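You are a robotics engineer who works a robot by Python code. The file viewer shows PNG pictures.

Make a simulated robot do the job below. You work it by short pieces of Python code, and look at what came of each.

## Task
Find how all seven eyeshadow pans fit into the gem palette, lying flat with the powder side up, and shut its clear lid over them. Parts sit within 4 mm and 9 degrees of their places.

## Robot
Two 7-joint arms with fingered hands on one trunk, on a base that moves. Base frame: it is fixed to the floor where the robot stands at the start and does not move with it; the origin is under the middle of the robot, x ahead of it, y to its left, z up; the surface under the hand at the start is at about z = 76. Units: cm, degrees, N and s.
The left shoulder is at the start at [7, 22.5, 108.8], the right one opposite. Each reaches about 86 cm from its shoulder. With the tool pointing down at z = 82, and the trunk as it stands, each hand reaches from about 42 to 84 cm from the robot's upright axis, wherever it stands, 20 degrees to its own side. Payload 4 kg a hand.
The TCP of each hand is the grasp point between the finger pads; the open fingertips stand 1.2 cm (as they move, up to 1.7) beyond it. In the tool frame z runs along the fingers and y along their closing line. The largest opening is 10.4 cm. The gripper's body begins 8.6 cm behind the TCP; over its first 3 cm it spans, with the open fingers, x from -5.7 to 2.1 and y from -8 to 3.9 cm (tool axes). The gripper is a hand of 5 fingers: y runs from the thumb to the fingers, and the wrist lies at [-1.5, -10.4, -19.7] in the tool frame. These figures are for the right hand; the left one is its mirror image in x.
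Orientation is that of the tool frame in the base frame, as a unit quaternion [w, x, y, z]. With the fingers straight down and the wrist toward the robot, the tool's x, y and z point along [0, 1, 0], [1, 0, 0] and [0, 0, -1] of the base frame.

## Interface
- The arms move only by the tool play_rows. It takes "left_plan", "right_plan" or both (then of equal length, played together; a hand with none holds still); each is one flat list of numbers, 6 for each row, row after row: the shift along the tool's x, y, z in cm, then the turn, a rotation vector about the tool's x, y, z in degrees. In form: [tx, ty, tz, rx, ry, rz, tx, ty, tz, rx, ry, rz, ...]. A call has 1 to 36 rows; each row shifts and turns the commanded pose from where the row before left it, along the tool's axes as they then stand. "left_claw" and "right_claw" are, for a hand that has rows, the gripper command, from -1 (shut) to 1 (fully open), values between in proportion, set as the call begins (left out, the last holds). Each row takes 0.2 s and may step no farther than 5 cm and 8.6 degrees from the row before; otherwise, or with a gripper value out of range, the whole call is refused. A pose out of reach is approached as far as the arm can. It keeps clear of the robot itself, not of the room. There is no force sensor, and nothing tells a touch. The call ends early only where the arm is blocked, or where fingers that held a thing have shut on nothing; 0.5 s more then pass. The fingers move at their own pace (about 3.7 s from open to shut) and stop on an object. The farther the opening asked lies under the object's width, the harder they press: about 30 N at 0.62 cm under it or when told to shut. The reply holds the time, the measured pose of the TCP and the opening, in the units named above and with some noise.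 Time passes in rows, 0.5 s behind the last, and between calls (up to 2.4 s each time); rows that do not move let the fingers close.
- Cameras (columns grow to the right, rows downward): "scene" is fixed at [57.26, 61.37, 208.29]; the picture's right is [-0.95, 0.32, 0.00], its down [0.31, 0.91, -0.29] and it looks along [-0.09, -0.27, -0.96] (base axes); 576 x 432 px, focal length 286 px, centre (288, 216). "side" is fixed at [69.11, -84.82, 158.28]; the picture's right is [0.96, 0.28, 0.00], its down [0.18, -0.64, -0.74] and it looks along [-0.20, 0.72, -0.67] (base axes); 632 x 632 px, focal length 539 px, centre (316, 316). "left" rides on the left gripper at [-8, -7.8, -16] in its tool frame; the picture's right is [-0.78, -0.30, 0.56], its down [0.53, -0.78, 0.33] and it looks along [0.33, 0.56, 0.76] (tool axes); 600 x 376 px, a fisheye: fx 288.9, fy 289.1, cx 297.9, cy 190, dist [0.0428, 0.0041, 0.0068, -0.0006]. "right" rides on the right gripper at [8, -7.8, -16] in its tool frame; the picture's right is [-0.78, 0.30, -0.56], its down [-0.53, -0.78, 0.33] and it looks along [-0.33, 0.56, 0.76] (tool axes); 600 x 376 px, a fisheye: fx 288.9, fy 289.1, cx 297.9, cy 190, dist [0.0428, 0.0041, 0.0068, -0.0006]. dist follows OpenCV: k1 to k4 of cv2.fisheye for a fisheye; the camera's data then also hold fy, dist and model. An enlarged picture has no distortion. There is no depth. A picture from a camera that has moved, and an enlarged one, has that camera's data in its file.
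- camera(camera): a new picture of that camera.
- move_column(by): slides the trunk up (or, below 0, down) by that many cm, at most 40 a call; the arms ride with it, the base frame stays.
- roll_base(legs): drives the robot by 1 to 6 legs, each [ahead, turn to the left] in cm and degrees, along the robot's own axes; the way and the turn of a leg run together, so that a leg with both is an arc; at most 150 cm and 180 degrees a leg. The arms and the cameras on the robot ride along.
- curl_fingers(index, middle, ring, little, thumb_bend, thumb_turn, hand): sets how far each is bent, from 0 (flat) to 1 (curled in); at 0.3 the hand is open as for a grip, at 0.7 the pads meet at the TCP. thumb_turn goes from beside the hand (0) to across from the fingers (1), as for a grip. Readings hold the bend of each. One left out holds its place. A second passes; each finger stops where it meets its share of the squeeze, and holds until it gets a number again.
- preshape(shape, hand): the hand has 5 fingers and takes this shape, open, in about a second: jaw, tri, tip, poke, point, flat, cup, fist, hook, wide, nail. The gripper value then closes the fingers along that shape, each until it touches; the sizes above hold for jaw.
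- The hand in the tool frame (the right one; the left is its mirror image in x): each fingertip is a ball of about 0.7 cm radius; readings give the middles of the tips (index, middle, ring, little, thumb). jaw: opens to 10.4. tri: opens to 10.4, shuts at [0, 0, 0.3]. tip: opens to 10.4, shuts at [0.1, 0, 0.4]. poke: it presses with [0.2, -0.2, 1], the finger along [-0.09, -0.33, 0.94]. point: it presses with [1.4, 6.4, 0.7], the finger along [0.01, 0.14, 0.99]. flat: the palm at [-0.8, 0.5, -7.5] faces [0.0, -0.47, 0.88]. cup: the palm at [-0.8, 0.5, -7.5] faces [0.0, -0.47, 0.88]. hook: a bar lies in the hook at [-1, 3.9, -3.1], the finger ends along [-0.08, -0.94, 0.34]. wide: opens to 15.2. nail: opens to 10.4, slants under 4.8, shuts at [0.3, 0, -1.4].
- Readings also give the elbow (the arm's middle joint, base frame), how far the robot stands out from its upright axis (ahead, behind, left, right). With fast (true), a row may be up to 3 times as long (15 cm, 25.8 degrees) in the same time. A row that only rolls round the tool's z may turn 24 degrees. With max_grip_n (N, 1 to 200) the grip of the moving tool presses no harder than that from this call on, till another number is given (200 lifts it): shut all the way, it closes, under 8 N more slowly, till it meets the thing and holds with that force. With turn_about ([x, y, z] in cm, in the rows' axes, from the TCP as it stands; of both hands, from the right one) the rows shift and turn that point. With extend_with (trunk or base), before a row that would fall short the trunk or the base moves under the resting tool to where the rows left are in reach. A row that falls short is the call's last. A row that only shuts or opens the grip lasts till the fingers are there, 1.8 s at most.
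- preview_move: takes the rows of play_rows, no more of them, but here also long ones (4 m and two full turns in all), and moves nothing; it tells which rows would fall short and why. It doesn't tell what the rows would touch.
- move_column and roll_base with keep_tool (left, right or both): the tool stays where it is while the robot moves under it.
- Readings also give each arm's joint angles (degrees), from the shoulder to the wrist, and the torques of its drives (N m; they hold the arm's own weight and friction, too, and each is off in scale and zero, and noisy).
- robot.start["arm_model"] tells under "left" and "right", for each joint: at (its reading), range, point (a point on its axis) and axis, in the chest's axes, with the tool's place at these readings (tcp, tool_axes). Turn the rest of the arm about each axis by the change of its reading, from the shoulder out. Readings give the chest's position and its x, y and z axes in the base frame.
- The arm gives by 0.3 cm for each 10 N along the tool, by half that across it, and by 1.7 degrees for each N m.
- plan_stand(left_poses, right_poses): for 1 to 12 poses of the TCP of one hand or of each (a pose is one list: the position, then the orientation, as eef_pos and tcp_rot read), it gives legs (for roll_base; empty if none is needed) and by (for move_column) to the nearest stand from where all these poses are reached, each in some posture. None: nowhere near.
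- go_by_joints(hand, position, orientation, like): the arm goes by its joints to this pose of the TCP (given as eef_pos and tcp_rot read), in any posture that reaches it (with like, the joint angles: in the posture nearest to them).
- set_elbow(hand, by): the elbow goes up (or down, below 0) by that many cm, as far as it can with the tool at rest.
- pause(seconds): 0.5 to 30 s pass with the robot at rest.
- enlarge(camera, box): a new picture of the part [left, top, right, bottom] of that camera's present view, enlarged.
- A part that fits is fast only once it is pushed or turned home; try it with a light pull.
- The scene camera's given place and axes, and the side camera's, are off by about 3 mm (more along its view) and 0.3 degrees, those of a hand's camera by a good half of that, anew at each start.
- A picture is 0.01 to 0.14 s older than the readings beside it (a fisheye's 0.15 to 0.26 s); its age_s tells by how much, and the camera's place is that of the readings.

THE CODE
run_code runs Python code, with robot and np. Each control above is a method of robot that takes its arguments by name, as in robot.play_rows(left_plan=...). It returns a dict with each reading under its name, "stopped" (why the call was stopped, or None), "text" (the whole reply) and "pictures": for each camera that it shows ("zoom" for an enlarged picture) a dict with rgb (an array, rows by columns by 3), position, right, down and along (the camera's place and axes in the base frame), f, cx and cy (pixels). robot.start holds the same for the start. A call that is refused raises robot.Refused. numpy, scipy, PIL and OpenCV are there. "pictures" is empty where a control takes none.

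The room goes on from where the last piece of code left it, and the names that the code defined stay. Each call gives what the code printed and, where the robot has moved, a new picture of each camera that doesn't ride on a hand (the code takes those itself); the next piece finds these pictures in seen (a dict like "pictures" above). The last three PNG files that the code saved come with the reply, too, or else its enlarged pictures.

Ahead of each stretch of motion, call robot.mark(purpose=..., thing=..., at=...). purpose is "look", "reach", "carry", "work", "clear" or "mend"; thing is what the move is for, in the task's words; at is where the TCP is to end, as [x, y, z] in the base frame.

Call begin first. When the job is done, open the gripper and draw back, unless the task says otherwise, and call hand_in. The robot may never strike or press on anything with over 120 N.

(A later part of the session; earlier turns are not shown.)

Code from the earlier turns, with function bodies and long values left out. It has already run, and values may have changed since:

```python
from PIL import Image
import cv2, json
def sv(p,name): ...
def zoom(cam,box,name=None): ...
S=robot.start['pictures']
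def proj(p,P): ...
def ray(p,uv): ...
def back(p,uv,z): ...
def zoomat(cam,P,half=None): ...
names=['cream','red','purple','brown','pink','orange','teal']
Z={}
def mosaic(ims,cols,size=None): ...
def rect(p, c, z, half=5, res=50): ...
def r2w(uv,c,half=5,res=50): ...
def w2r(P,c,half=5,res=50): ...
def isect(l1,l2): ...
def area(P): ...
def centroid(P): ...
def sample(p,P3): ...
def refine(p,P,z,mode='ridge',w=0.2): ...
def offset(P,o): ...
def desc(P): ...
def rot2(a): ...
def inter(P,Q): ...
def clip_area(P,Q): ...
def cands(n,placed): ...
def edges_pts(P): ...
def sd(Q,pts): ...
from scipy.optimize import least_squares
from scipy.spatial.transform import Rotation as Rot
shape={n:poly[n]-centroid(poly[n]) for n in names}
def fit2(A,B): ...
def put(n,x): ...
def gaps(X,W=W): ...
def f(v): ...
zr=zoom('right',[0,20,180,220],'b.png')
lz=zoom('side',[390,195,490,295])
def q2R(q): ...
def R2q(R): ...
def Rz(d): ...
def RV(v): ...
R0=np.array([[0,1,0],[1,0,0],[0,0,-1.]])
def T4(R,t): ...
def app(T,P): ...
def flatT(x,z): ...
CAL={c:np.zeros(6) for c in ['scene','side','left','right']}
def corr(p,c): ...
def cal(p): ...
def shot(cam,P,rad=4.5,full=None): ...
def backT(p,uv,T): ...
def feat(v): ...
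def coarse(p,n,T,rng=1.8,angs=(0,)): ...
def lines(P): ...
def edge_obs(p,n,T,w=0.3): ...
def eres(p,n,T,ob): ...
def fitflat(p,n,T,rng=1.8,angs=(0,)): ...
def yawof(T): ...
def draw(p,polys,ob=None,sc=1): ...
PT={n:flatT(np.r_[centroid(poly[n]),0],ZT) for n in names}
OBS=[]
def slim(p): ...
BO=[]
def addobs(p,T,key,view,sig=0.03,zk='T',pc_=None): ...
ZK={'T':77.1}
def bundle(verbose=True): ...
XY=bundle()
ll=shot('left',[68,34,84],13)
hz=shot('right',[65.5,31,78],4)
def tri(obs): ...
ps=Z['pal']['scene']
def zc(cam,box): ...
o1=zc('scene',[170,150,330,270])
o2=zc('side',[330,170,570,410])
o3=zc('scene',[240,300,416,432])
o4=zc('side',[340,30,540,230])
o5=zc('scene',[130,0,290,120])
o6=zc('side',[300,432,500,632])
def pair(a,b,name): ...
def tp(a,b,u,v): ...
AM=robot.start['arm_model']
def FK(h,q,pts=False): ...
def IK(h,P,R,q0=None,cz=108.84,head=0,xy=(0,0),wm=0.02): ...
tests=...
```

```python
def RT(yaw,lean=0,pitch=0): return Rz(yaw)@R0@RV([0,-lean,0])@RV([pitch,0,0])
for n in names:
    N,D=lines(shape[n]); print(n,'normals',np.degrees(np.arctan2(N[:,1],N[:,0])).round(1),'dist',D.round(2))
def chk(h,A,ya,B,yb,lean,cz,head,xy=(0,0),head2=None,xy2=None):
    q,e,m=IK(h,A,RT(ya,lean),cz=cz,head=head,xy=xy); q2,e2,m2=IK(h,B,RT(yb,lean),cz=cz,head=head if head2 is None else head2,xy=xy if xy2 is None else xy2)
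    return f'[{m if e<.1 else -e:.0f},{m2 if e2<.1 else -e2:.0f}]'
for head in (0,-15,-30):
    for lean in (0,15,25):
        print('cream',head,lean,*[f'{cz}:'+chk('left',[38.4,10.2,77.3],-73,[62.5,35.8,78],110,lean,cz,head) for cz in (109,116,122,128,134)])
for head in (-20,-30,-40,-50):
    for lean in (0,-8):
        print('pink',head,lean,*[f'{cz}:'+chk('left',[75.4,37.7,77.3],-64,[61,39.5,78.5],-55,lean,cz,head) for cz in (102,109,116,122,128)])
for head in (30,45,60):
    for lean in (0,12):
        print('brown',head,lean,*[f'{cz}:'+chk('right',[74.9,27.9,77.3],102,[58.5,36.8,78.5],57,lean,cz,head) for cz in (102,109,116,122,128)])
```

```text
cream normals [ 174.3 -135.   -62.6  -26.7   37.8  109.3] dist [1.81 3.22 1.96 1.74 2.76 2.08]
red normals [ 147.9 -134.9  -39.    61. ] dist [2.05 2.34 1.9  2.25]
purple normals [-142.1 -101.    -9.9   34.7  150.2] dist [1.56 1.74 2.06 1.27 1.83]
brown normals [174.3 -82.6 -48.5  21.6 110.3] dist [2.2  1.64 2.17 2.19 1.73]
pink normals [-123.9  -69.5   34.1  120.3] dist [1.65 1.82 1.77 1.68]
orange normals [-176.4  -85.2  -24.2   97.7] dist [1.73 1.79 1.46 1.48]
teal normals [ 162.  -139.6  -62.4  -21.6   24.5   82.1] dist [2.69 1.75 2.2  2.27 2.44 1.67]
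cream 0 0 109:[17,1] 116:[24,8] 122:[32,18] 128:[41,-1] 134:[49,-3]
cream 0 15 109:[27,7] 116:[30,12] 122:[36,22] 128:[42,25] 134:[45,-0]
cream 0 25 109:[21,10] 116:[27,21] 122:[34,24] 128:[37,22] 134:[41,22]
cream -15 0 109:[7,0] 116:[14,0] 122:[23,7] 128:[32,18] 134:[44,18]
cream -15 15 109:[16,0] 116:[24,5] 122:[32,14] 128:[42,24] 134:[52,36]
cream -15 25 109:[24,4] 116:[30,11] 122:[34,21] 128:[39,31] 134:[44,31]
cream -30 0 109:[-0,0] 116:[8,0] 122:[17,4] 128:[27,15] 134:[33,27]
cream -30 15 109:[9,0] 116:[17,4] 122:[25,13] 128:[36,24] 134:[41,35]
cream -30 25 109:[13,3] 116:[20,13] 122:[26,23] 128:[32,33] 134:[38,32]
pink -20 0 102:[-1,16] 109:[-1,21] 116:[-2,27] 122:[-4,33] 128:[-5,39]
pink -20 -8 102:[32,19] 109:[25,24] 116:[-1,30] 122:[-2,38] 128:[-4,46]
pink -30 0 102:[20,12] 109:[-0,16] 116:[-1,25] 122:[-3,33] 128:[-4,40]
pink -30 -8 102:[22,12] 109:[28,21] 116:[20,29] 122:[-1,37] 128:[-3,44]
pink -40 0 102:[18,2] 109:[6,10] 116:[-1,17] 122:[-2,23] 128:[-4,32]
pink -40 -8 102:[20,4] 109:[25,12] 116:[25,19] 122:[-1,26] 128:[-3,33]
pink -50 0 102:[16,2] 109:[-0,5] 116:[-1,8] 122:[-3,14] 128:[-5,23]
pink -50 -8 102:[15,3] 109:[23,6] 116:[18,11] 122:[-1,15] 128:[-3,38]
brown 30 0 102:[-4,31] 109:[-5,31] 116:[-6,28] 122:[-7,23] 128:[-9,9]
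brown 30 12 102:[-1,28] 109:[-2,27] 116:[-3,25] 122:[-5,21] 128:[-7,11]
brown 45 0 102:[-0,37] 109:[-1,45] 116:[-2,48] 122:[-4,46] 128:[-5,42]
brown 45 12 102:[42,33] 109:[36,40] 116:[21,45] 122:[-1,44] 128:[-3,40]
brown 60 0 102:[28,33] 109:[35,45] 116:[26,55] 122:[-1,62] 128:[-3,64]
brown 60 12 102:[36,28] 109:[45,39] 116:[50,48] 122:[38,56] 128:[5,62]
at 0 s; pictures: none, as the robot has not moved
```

```python
from scipy.interpolate import PchipInterpolator
ST=dict(robot.start)
def upd(r):
    global ST
    ST={**ST,**r}
    if r.get('stopped'): print('STOPPED:',r['stopped'])
    return r
def pose(h): return T4(q2R(ST[h+'_tcp_rot']),ST[h+'_eef_pos'])
def ylp(R):
    e=Rot.from_matrix(R0.T@R).as_euler('ZYX',degrees=True); return np.array([-e[0],-e[1],e[2]])
def state(h): T=pose(h); return np.r_[T[:3,3],ylp(T[:3,:3])]
def W2T(w): return T4(RT(*w[3:6]),w[:3])
def show(h): print(h,state(h).round(2),'w',ST[h+'_grip_width'],'tips',ST[h+'_fingertips'][0],ST[h+'_fingertips'][4],'q',ST[h+'_joint angles'],'chest',ST['chest position'],'t',ST['time'])
def path(h,wps,v=4.5,wv=8.0,start=None,nmin=1):
    s=state(h) if start is None else np.array(start,float)
    Wp=np.array([s]+[np.r_[w,np.zeros(6-len(w))] for w in wps],float)
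    d=np.array([max(np.linalg.norm(b[:3]-a[:3])/v,np.linalg.norm(b[3:]-a[3:])/wv,1e-3) for a,b in zip(Wp[:-1],Wp[1:])])
    u=np.r_[0,np.cumsum(d)]; sp=PchipInterpolator(u,Wp); uu=np.linspace(0,u[-1],400); X=sp(uu); dX=np.diff(X,axis=0)
    c=np.r_[0,np.cumsum(np.maximum(np.linalg.norm(dX[:,:3],axis=1)/v,np.linalg.norm(dX[:,3:],axis=1)/wv)+1e-9)]
    n=nmin
    while True:
        k=np.arange(n); st=np.minimum(1,np.minimum((k+1)/2.5,(n-k)/3.0))
        if st.sum()>=c[-1]: break
        n+=1
    return sp(np.interp(np.r_[0,np.cumsum(st)]/st.sum()*c[-1],c,uu))
def rows(X):
    out=[]
    for a,b in zip(X[:-1],X[1:]):
        D=np.linalg.inv(W2T(a))@W2T(b); out.append(np.r_[D[:3,3],np.degrees(Rot.from_matrix(D[:3,:3]).as_rotvec())])
    return np.array(out)
def flat(R): return [round(float(x),4) for x in np.ravel(R)]
def prev(h,X):
    if len(X)>37: X=X[np.linspace(0,len(X)-1,37).round().astype(int)]
    r=robot.preview_move(**{h+'_plan':flat(rows(X))}); print(r['text']); return r
def play(h,X,claw=None,**kw):
    R=rows(X)
    for i in range(0,len(R),36):
        a={h+'_plan':flat(R[i:i+36])}
        if claw is not None and i==0: a[h+'_claw']=float(claw)
        r=upd(robot.play_rows(**a,**kw))
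        if r['stopped']: break
    show(h); return r
def go(h,wps,claw=None,v=4.5,wv=8.0,nmin=1,**kw): return play(h,path(h,wps,v,wv,nmin=nmin),claw,**kw)
def cw(w): return w/10.4*2-1
robot.mark(purpose='reach',thing='cream eyeshadow pan',at=[38.4,10.2,77.3])
upd(robot.preshape(shape='tip',hand='left')); print(ST['text'])
upd(robot.move_column(by=10)); show('left')
X=path('left',[[38.4,12,92,-68,14],[38.4,10.2,83,-73,15]]); print(len(X)); prev('left',X)
T=pose('left')
a=shot('side',app(T,[0,-3,-8]),16); b=shot('scene',app(T,[0,-3,-8]),16); pair(b,a,'a.png')
sv(robot.camera(camera='left')['pictures']['left'],'b.png')
```

```text
time: 0.9
left_eef_pos: [36.57, 46.64, 107.76]
left_tcp_rot: [0.0, 0.707, 0.707, 0.0]
left_grip_width: 10.34
left_shape: tip
left_bend: [0.31, 0.9, 0.92, 0.92, 0.3, 0.97]
left_fingertips: [[-0.02, 5.78, 0.3], [0.89, -0.39, -4.19], [2.56, -0.85, -4.96], [3.62, -0.98, -5.49], [0.02, -5.91, 0.11]]
left_joint angles: [5.7, 76.0, 47.1, 116.7, 85.7, -108.6, 17.0]
left_joint torques: [5.36, 14.92, 3.92, 0.42, -0.07, 0.79, -0.04]
left_elbow: [9.12, 54.87, 102.7]
right_eef_pos: [61.1, 1.59, 103.56]
right_tcp_rot: [0.0, 0.707, 0.707, 0.0]
right_grip_width: 10.39
right_shape: jaw
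right_bend: [0.3, 0.3, 0.3, 0.3, 0.3, 0.97]
right_fingertips: [[0.65, 5.83, 0.3], [-1.15, 5.92, 0.44], [-2.76, 5.93, 0.03], [-4.32, 5.61, -1.9], [-0.02, -5.86, 0.21]]
right_joint angles: [87.4, 7.2, -59.5, 81.2, 46.3, -102.8, 57.9]
right_joint torques: [18.37, 1.05, 6.39, 1.77, -0.74, 0.44, 0.05]
right_elbow: [40.06, -24.76, 108.36]
trunk travel left (down, up): [-58.3, 35.7]
robot x, y, heading: [0.14, 0.08, -0.2]
stands out: [68.6, 27.0, 61.5, 32.4]
chest position: [0.02, -0.03, 108.84]
chest axes: [[1.0, 0.0, -0.0001], [0.0, 1.0, -0.0002], [0.0001, 0.0002, 1.0]]
left [ 36.55  46.56 117.65  -0.    -0.     0.  ] w 10.39 tips [0.08, 5.75, 0.14] [-0.01, -5.98, 0.23] q [5.5, 75.4, 47.1, 117.0, 85.3, -108.7, 16.9] chest [0.07, 0.03, 118.95] t 2.8
15
every row is in reach
left fingertips at the last pose, as now bent (base frame): [[40.0, 4.7, 82.9], [40.3, 11.2, 87.4], [41.8, 12.1, 87.8], [43.0, 12.6, 88.2], [36.6, 16.0, 82.9]]
at 3 s; pictures: scene, side, a.png, b.png
```

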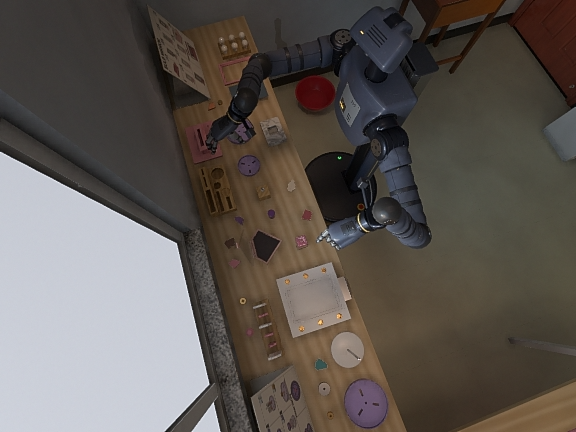

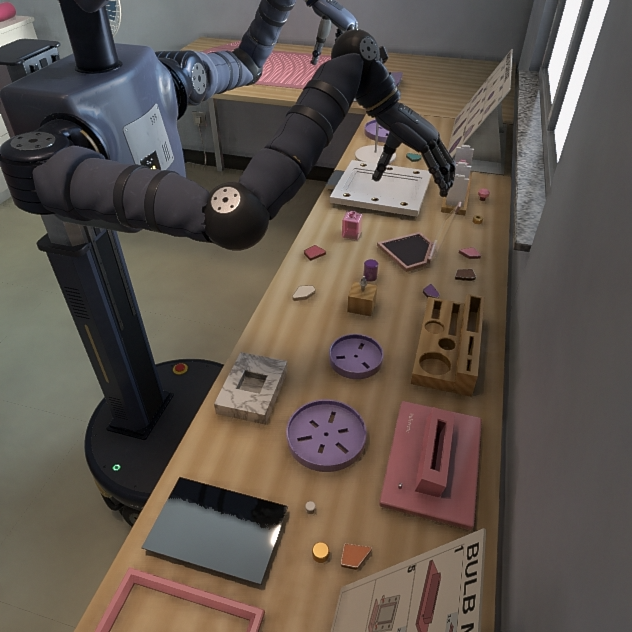

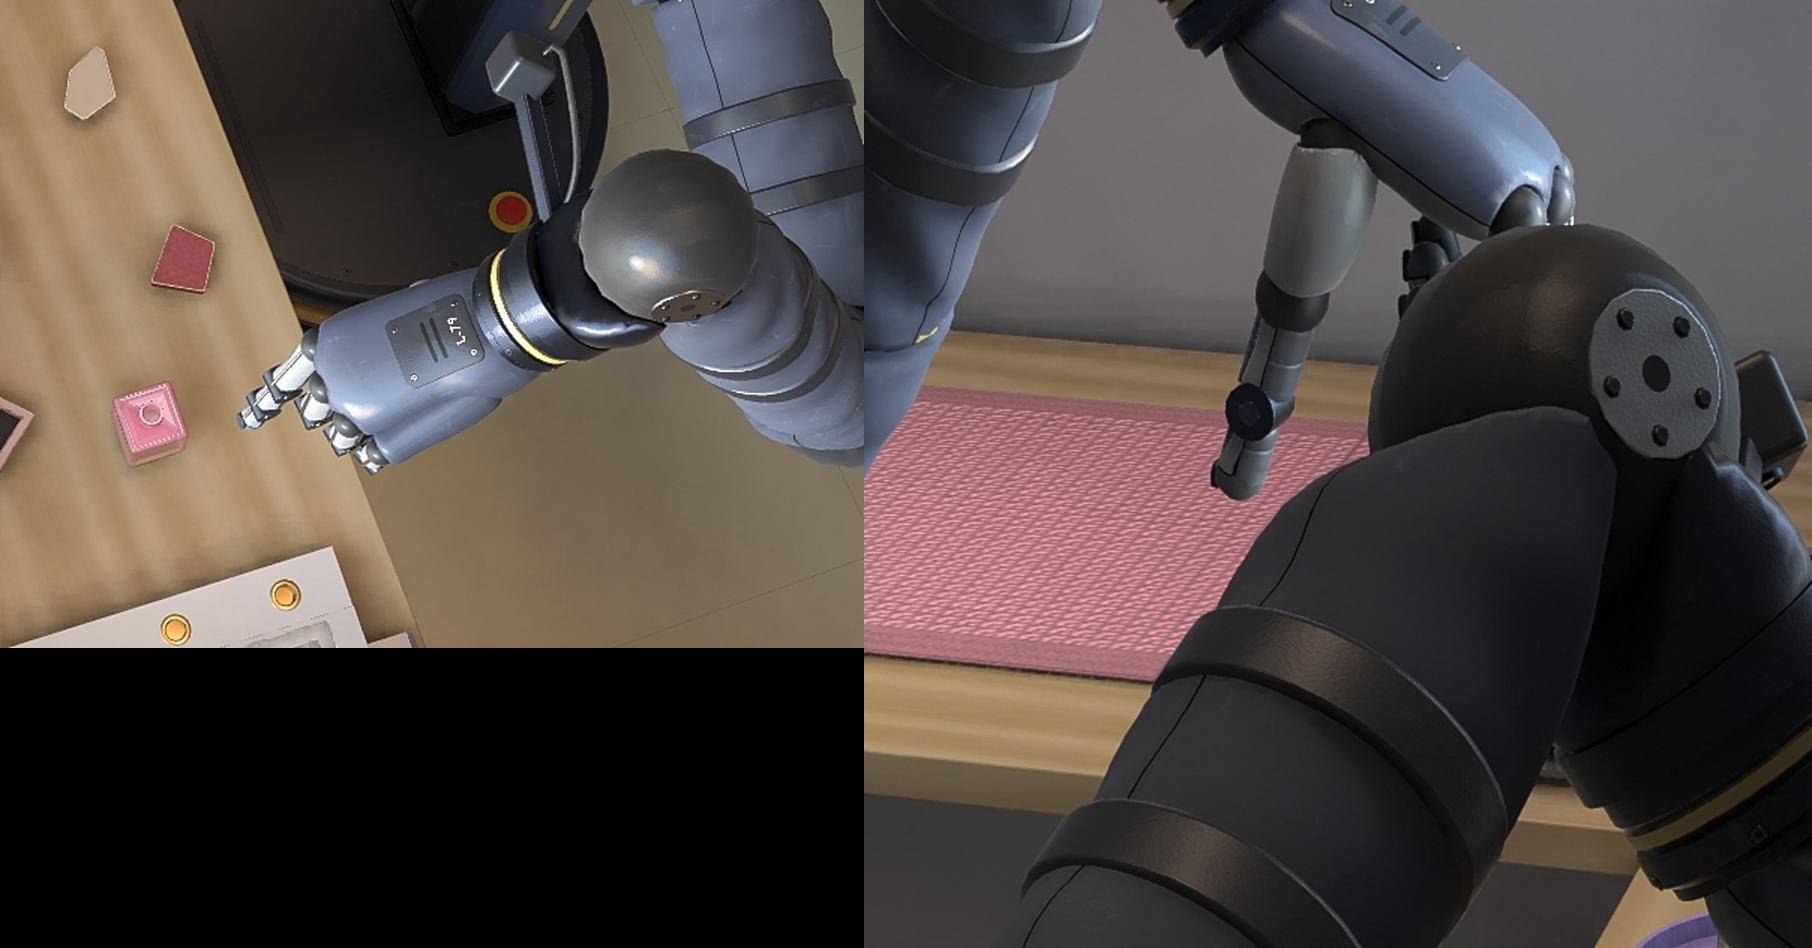

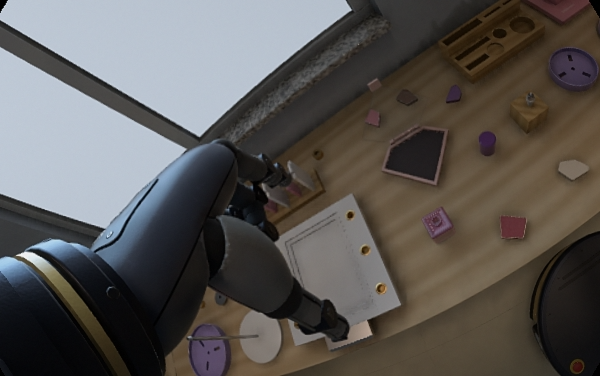

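```python
X=path('left',[[38.4,12,92,-68,14],[38.4,10.2,81.5,-72,15]])
X2=path('left',[[38.4,10.2,77.6,-72,15],[40,13,88,-50,15],[52,28,89,60,15],[60,35,84,108,15],[62.5,35.8,78.5,111,15]],start=X[-1])
r=prev('left',np.vstack([X,X2[1:]]))
if 'every row is in reach' in r['text']:
    play('left',X,cw(5.8))
    full=robot.camera(camera='left')['pictures']['left']; sv(full,'a.png')
    for n in names: PT[n]=flatT(np.r_[XY[n+'0'],0],ZK['T'])
    p=shot('left',PT['cream'][:3,3],5); T,ob,st=fitflat(cal(p),'cream',PT['cream']); print(T[:3,3],yawof(T),st)
    Image.fromarray(draw(cal(p),[app(T,shape['cream'])],ob,2)).save('b.png')
```

```text
every row is in reach
left fingertips at the last pose, as now bent (base frame): [[60.4, 41.3, 78.4], [60.6, 34.9, 82.9], [59.1, 33.9, 83.3], [58.0, 33.3, 83.7], [64.7, 30.3, 78.4]]
left [ 3.828e+01  1.030e+01  8.162e+01 -7.190e+01  1.502e+01 -5.000e-02] w 5.6 tips [0.04, 3.59, 0.48] [-0.02, -3.74, 0.28] q [24.6, 41.9, -41.8, 112.3, 75.9, -71.4, -22.8] chest [-0.07, 0.01, 118.81] t 6.7
Traceback (most recent call last):
  File "code9", line 70, in <lambda>
    r=least_squares(lambda v:np.r_[eres(p,n,T@T4(Rz(v[2]),[v[0],v[1],0]),ob)+v[3],(v[3]-0.05)*2],[0,0,0,0.05],loss='cauchy',f_scale=0.02)
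                                   ~~~~^^^^^^^^^^^^^^^^^^^^^^^^^^^^^^^^^^^^^
  File "code9", line 65, in eres
    N,D=lines(shape[n]); q=backT(p,ob[0],T); return (q*N[ob[1]]).sum(1)-D[ob[1]]
                           ~~~~~^^^^^^^^^^^
  File "code9", line 25, in backT
    d=ray(p,uv)@T[:3,:3]; o=(p['position']-T[:3,3])@T[:3,:3]
      ~~~^^^^^^
  File "code3", line 14, in ray
    a=(uv[...,0]-p['cx'])/p['f']; b=(uv[...,1]-p['cy'])/p.get('fy',p['f'])
       ~~^^^^^^^
IndexError: index 0 is out of bounds for axis 0 with size 0
at 7 s; pictures: scene, side, a.png
```

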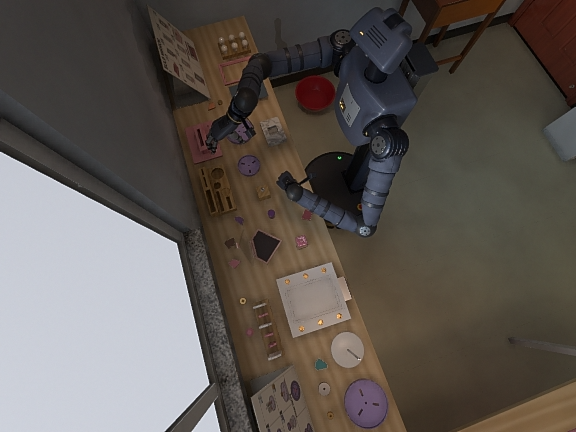

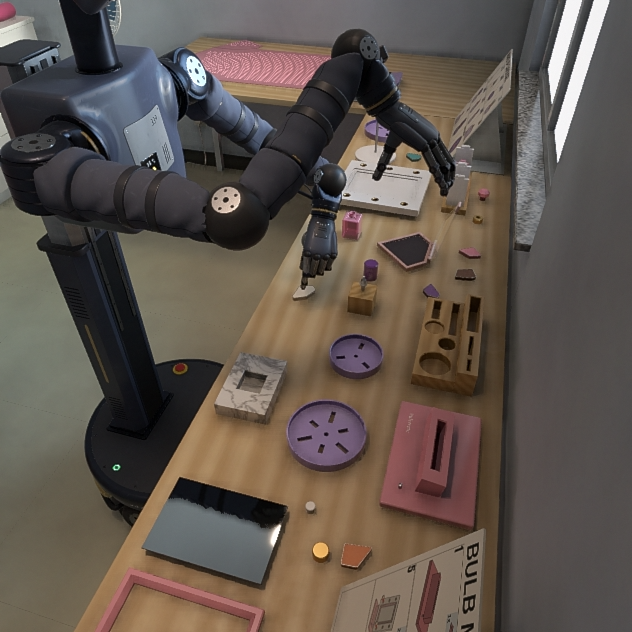

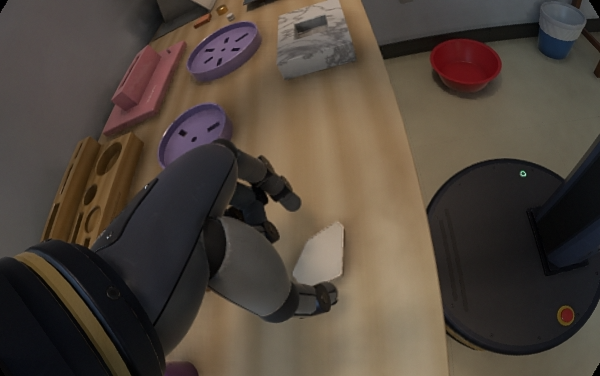

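```python
np.set_printoptions(suppress=True,linewidth=160)
print(slim(p),p['rgb'].shape)
Image.fromarray(draw(cal(p),[app(PT['cream'],shape['cream'])],None,2)).save('b.png')
s=shot('side',[38.4,10.2,79],6)
def tips(h): return app(pose(h),np.array(ST[h+'_fingertips']))
def drawtips(im,p,h,sc):
    for t in tips(h)[[0,4]]:
        u=(proj(p,t)+.5)*sc-.5; r=0.7*p['f']/((t-p['position'])@p['along'])*sc
        cv2.circle(im,(int(u[0]*16),int(u[1]*16)),int(r*16),(255,0,0),1,cv2.LINE_AA,4)
    return im
Image.fromarray(drawtips(draw(cal(s),[app(PT['cream'],shape['cream'])],None,2),cal(s),'left',2)).save('a.png')
```

```text
{'position': array([32.52, 16.65, 98.97]), 'right': array([-0.9412, -0.0001, -0.3376]), 'down': array([ 0.1654,  0.8716, -0.4615]), 'along': array([ 0.2944, -0.4901, -0.8204]), 'f': 1606.4, 'cx': -1935.8, 'cy': 679.5, 'age_s': 0.246, 'cam': 'left'} (600, 600, 3)
at 7 s; pictures: b.png, a.png
```

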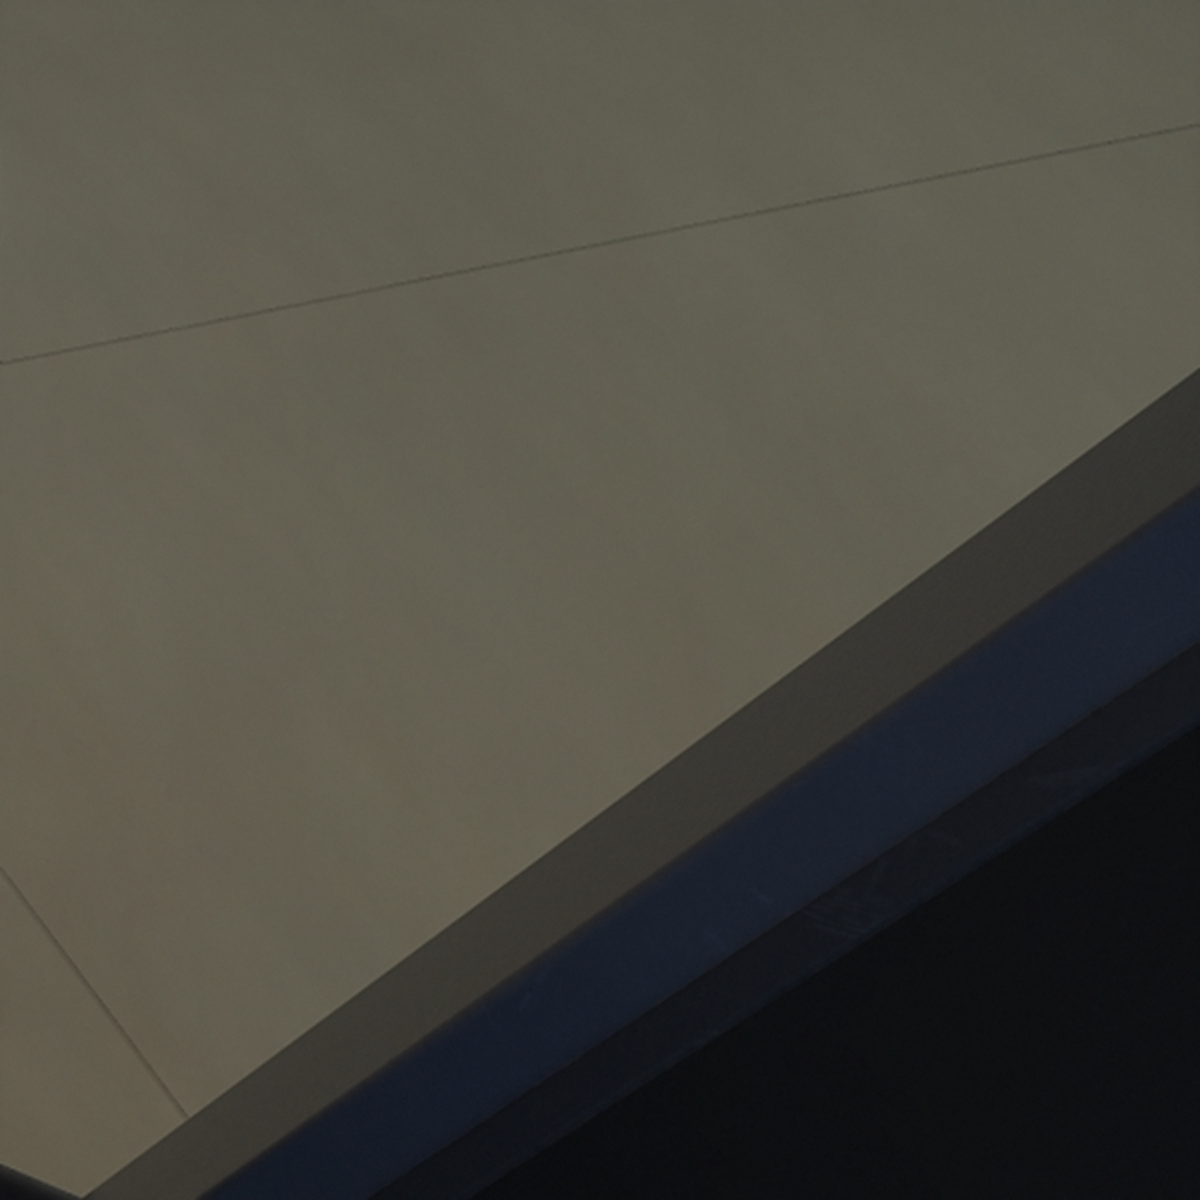

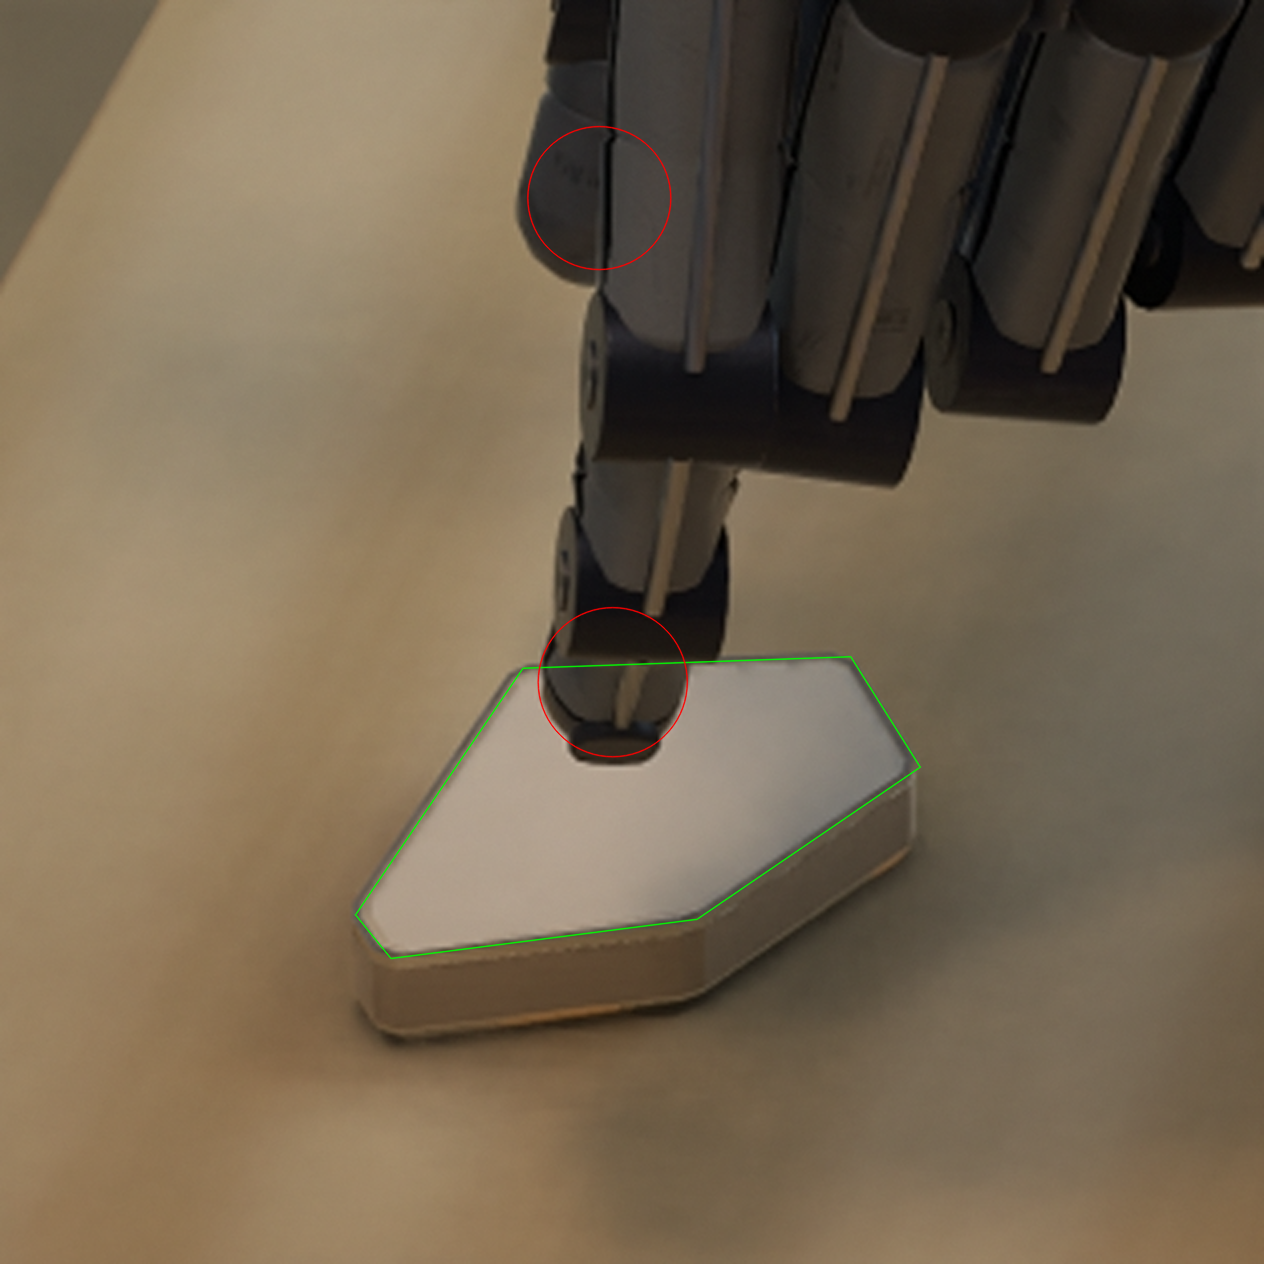

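```python
S={k:S[k] for k in ('scene','side')}
r=robot.camera(camera='left'); print(r['taken'],slim(r['pictures']['left']))
p=shot('left',PT['cream'][:3,3]+[0,0,1.5],6); T,ob,st=fitflat(cal(p),'cream',PT['cream']); print(T[:3,3],yawof(T),st)
Image.fromarray(drawtips(draw(cal(p),[app(T,shape['cream'])],ob,2),cal(p),'left',2)).save('b.png')
print(np.linalg.inv(pose('left'))@np.r_[p['position'],1])
```

```text
{'position': array([32.52, 16.65, 98.97]), 'right': array([-0.9412, -0.0001, -0.3376]), 'down': array([ 0.1654,  0.8716, -0.4615]), 'along': array([ 0.2944, -0.4901, -0.8204]), 'f': 288.9, 'cx': 297.9, 'cy': 190.0, 'fy': 289.1, 'dist': array([ 0.0428,  0.0041,  0.0068, -0.0006]), 'model': 'fisheye', 'age_s': 0.246}
[38.49299876 10.26253497 76.97590299] -0.0841530761554288 (np.float64(0.112), np.float64(0.011), 91, 100)
[ -7.87902814  -7.81103177 -15.85658533   1.        ]
at 7 s; pictures: b.png
```

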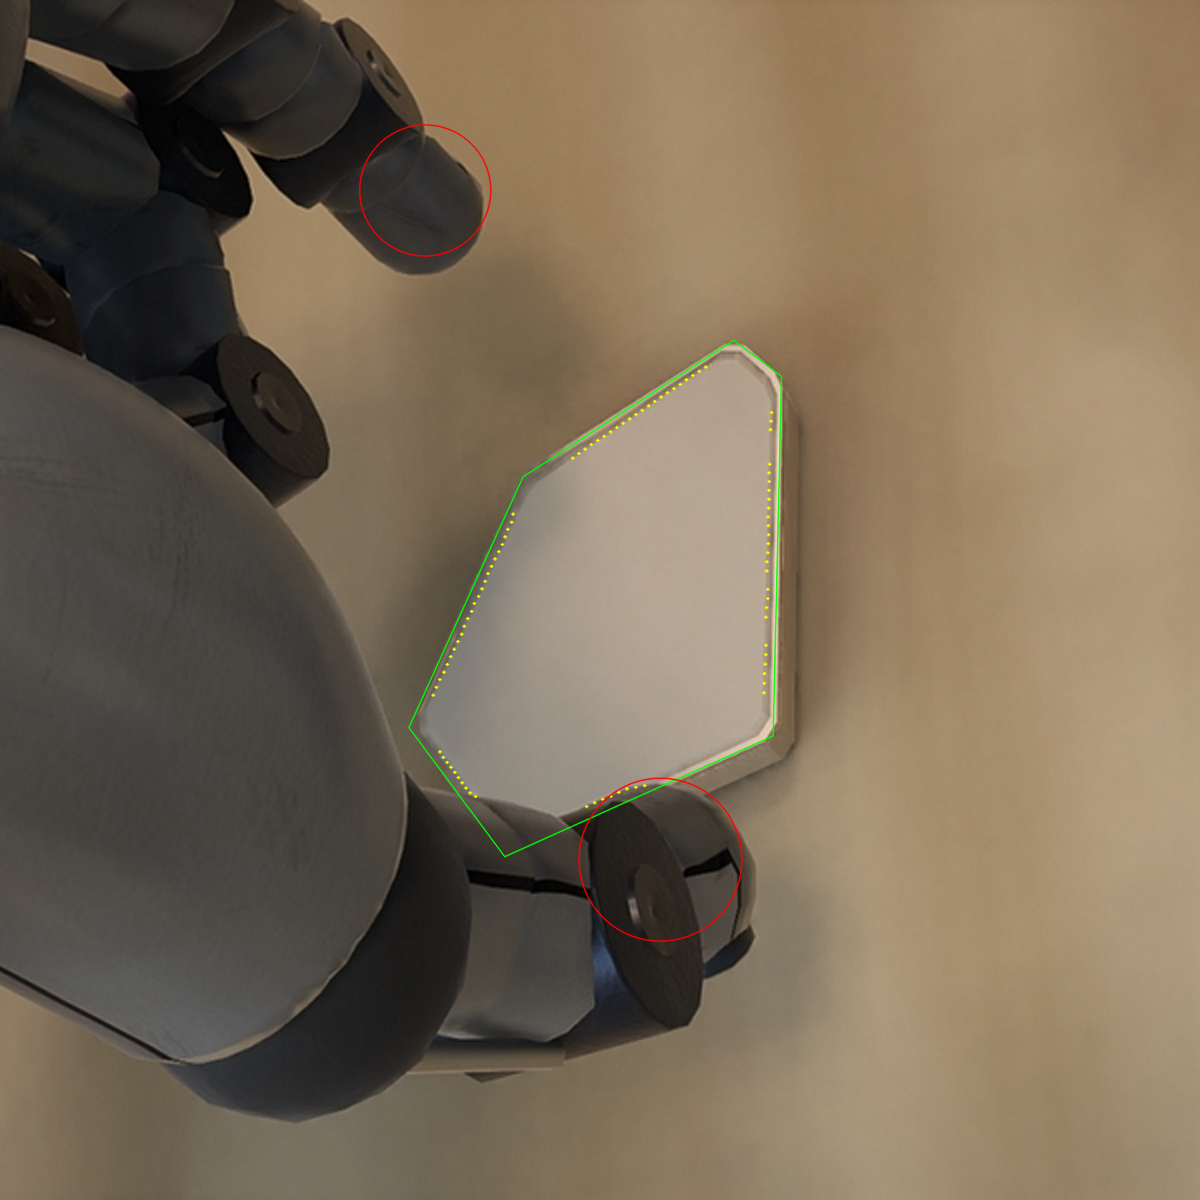

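```python
addobs(p,T,'cream0','left1',0.02)
p2=shot('left',PT['orange'][:3,3],5); T2,ob2,st=fitflat(cal(p2),'orange',PT['orange']); print(T2[:3,3],yawof(T2),st)
Image.fromarray(draw(cal(p2),[app(T2,shape['orange'])],ob2,2)).save('a.png')
def grasp(n,et,ei,yaw,s=0):
    N,D=lines(shape[n]); u=np.array([np.cos(np.radians(yaw)),np.sin(np.radians(yaw))]); o=s*np.array([-u[1],u[0]]); out=[]
    for e in (et,ei):
        t=(D[e]+0.74-N[e]@o)/(N[e]@u); C=o+t*u; a,b=shape[n][e],shape[n][(e+1)%len(N)]; l=np.linalg.norm(b-a); k=(C-a)@(b-a)/l
        print(' edge',e,'at',round(k,2),'of',round(l,2),'off normal',np.degrees(np.arccos(abs(N[e]@u))).round(1)); out.append(C)
    w=np.linalg.norm(out[1]-out[0])-1.4; print(' width',round(w,2),'mid',((out[0]+out[1])/2).round(2))
    return (out[0]+out[1])/2,w
m,w=grasp('cream',5,2,-71,0.15)
# thickness
for n,pp in (('cream',s),('red',shot('side',PT['red'][:3,3],4))):
    q=cal(pp); Tn,_,_=fitflat(q,n,PT[n]); 
    if n=='red': Image.fromarray(draw(q,[app(Tn,offset(shape[n],0.04))+[0,0,-d] for d in (0,1.0)],None,2)).save('b.png')
```

```text
[ 64.28945515 -47.42947189  76.97590299] -0.7464566309089612 (np.float64(0.099), np.float64(0.015), 109, 109)
 edge 5 at 2.05 of 3.25 off normal 0.3
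 edge 2 at 2.5 of 3.0 off normal 8.4
 width 4.13 mid [0.12 0.1 ]
at 7 s; pictures: a.png, b.png
```

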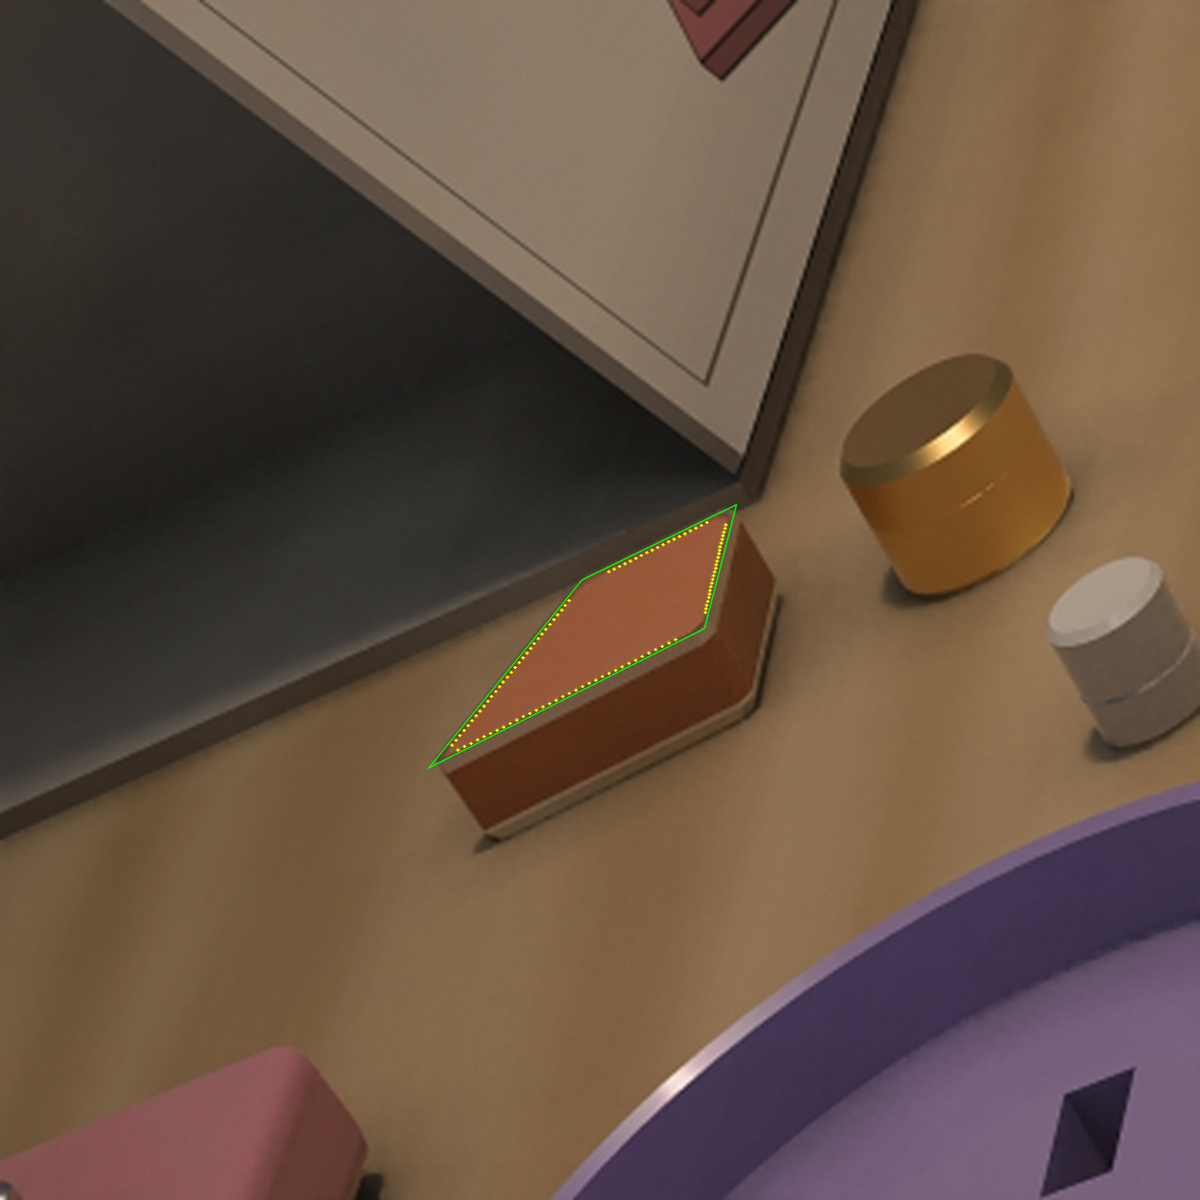

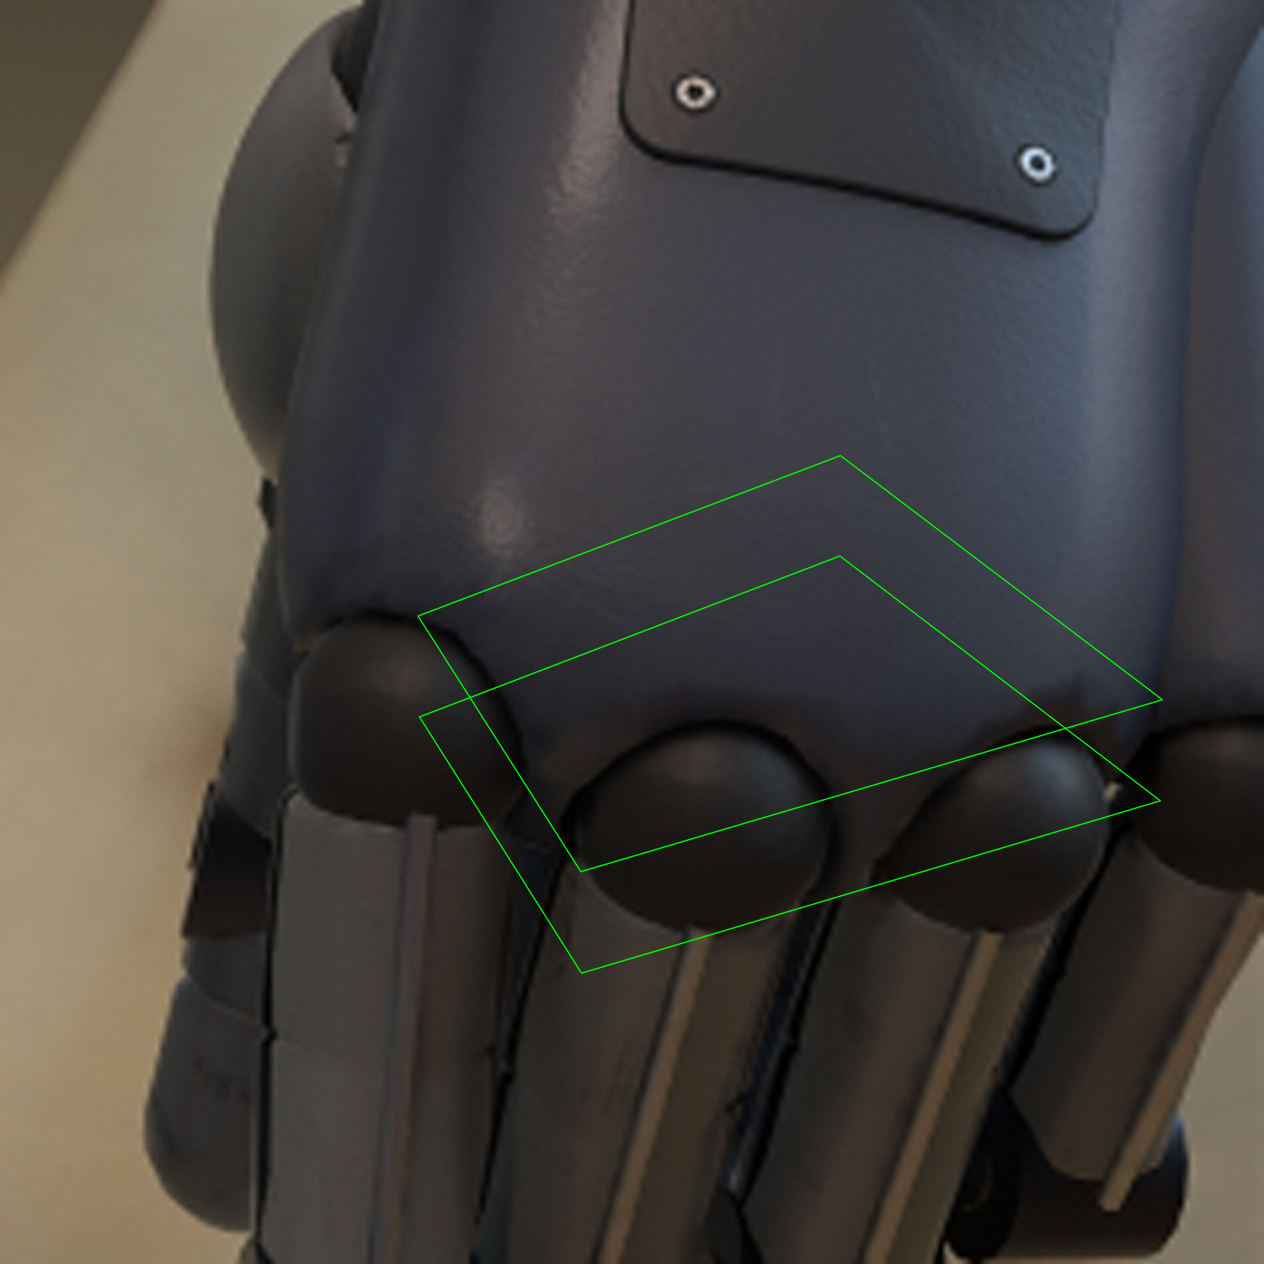

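```python
addobs(p2,T2,'orange0','left1',0.08)
q=cal(p2); v=app(T2,shape['orange'][0]); print('px per cm down',np.linalg.norm(proj(q,v-[0,0,1])-proj(q,v))*2, 'wall px',np.hypot(47,67))
XY=bundle()
for n in names: PT[n]=flatT(np.r_[XY[n+'0'],0],ZK['T'])
PIN=np.array([0,-0.03,0.38])
def gpose(n,m,yaw,lean,dz=-0.08):
    c=app(PT[n],m)+[0,0,dz]; return np.r_[c-RT(yaw,lean)@PIN,yaw,lean,0]
m,w=grasp('cream',5,2,-72,0.08)
g=gpose('cream',m,-72,15); print(g)
def go(h,wps,claw=None,v=4.5,wv=8.0,nmin=1,settle=1,**kw):
    X=path(h,wps,v,wv,nmin=nmin); return play(h,np.vstack([X]+[X[-1:]]*settle),claw,**kw)
go('left',[g],v=1.6)
def look(h,n,T=None,rad=5,side=True):
    T=PT[n] if T is None else T
    p=shot(h,T[:3,3],rad); ims=[drawtips(draw(cal(p),[app(T,shape[n])],None,1.5),cal(p),h,1.5)]
    s=shot('side',T[:3,3],rad); ims.append(drawtips(draw(cal(s),[app(T,shape[n])],None,1.5),cal(s),h,1.5))
    Image.fromarray(mosaic(ims,2,(900,900))).save('a.png'); return p,s
p,s=look('left','cream'); print(np.linalg.inv(pose('left'))@np.r_[p['position'],1])
T,ob,st=fitflat(cal(p),'cream',PT['cream'],0); print(T[:3,3],yawof(T),st)
```

```text
px per cm down 91.64892702812044 wall px 81.8413098624405
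scene [-0.1   0.1   0.45 -0.08 -0.16 -0.16]
side [ 0.    0.13  0.25  0.08 -0.2  -0.03]
left [-0.01  0.01 -0.24  0.02  0.    0.13]
right [ 0.08 -0.06  0.14  0.03  0.1   0.01]
z {'T': np.float64(76.94)} [0.17] rms 0.38 max 0.8
{'brown0': ([74.92, 27.87], 0.13), 'cream0': ([38.5, 10.16], 0.08), 'orange0': ([64.28, -47.84], 0.19), 'pink0': ([75.44, 37.7], 0.14), 'purple0': ([67.64, 18.63], 0.12), 'red0': ([36.23, 26.67], 0.08), 'teal0': ([52.93, 89.41], 0.18)}
 edge 5 at 2.08 of 3.25 off normal 1.3
 edge 2 at 2.39 of 3.0 off normal 9.4
 width 4.15 mid [0.06 0.07]
[ 38.66634249  10.23316546  77.22318522 -72.          15.           0.        ]
left [ 38.72  10.19  77.23 -72.38  15.02  -0.12] w 5.61 tips [0.04, 3.59, 0.48] [-0.02, -3.74, 0.28] q [22.5, 39.9, -43.7, 106.1, 74.5, -68.0, -28.6] chest [-0.08, -0.0, 118.81] t 8.2
[ -7.81459457  -7.81295601 -15.92435651   1.        ]
[38.55749644 10.19410433 76.93613341] -0.35733208496572316 (np.float64(0.062), np.float64(0.019), 68, 73)
at 8 s; pictures: scene, side, a.png
```

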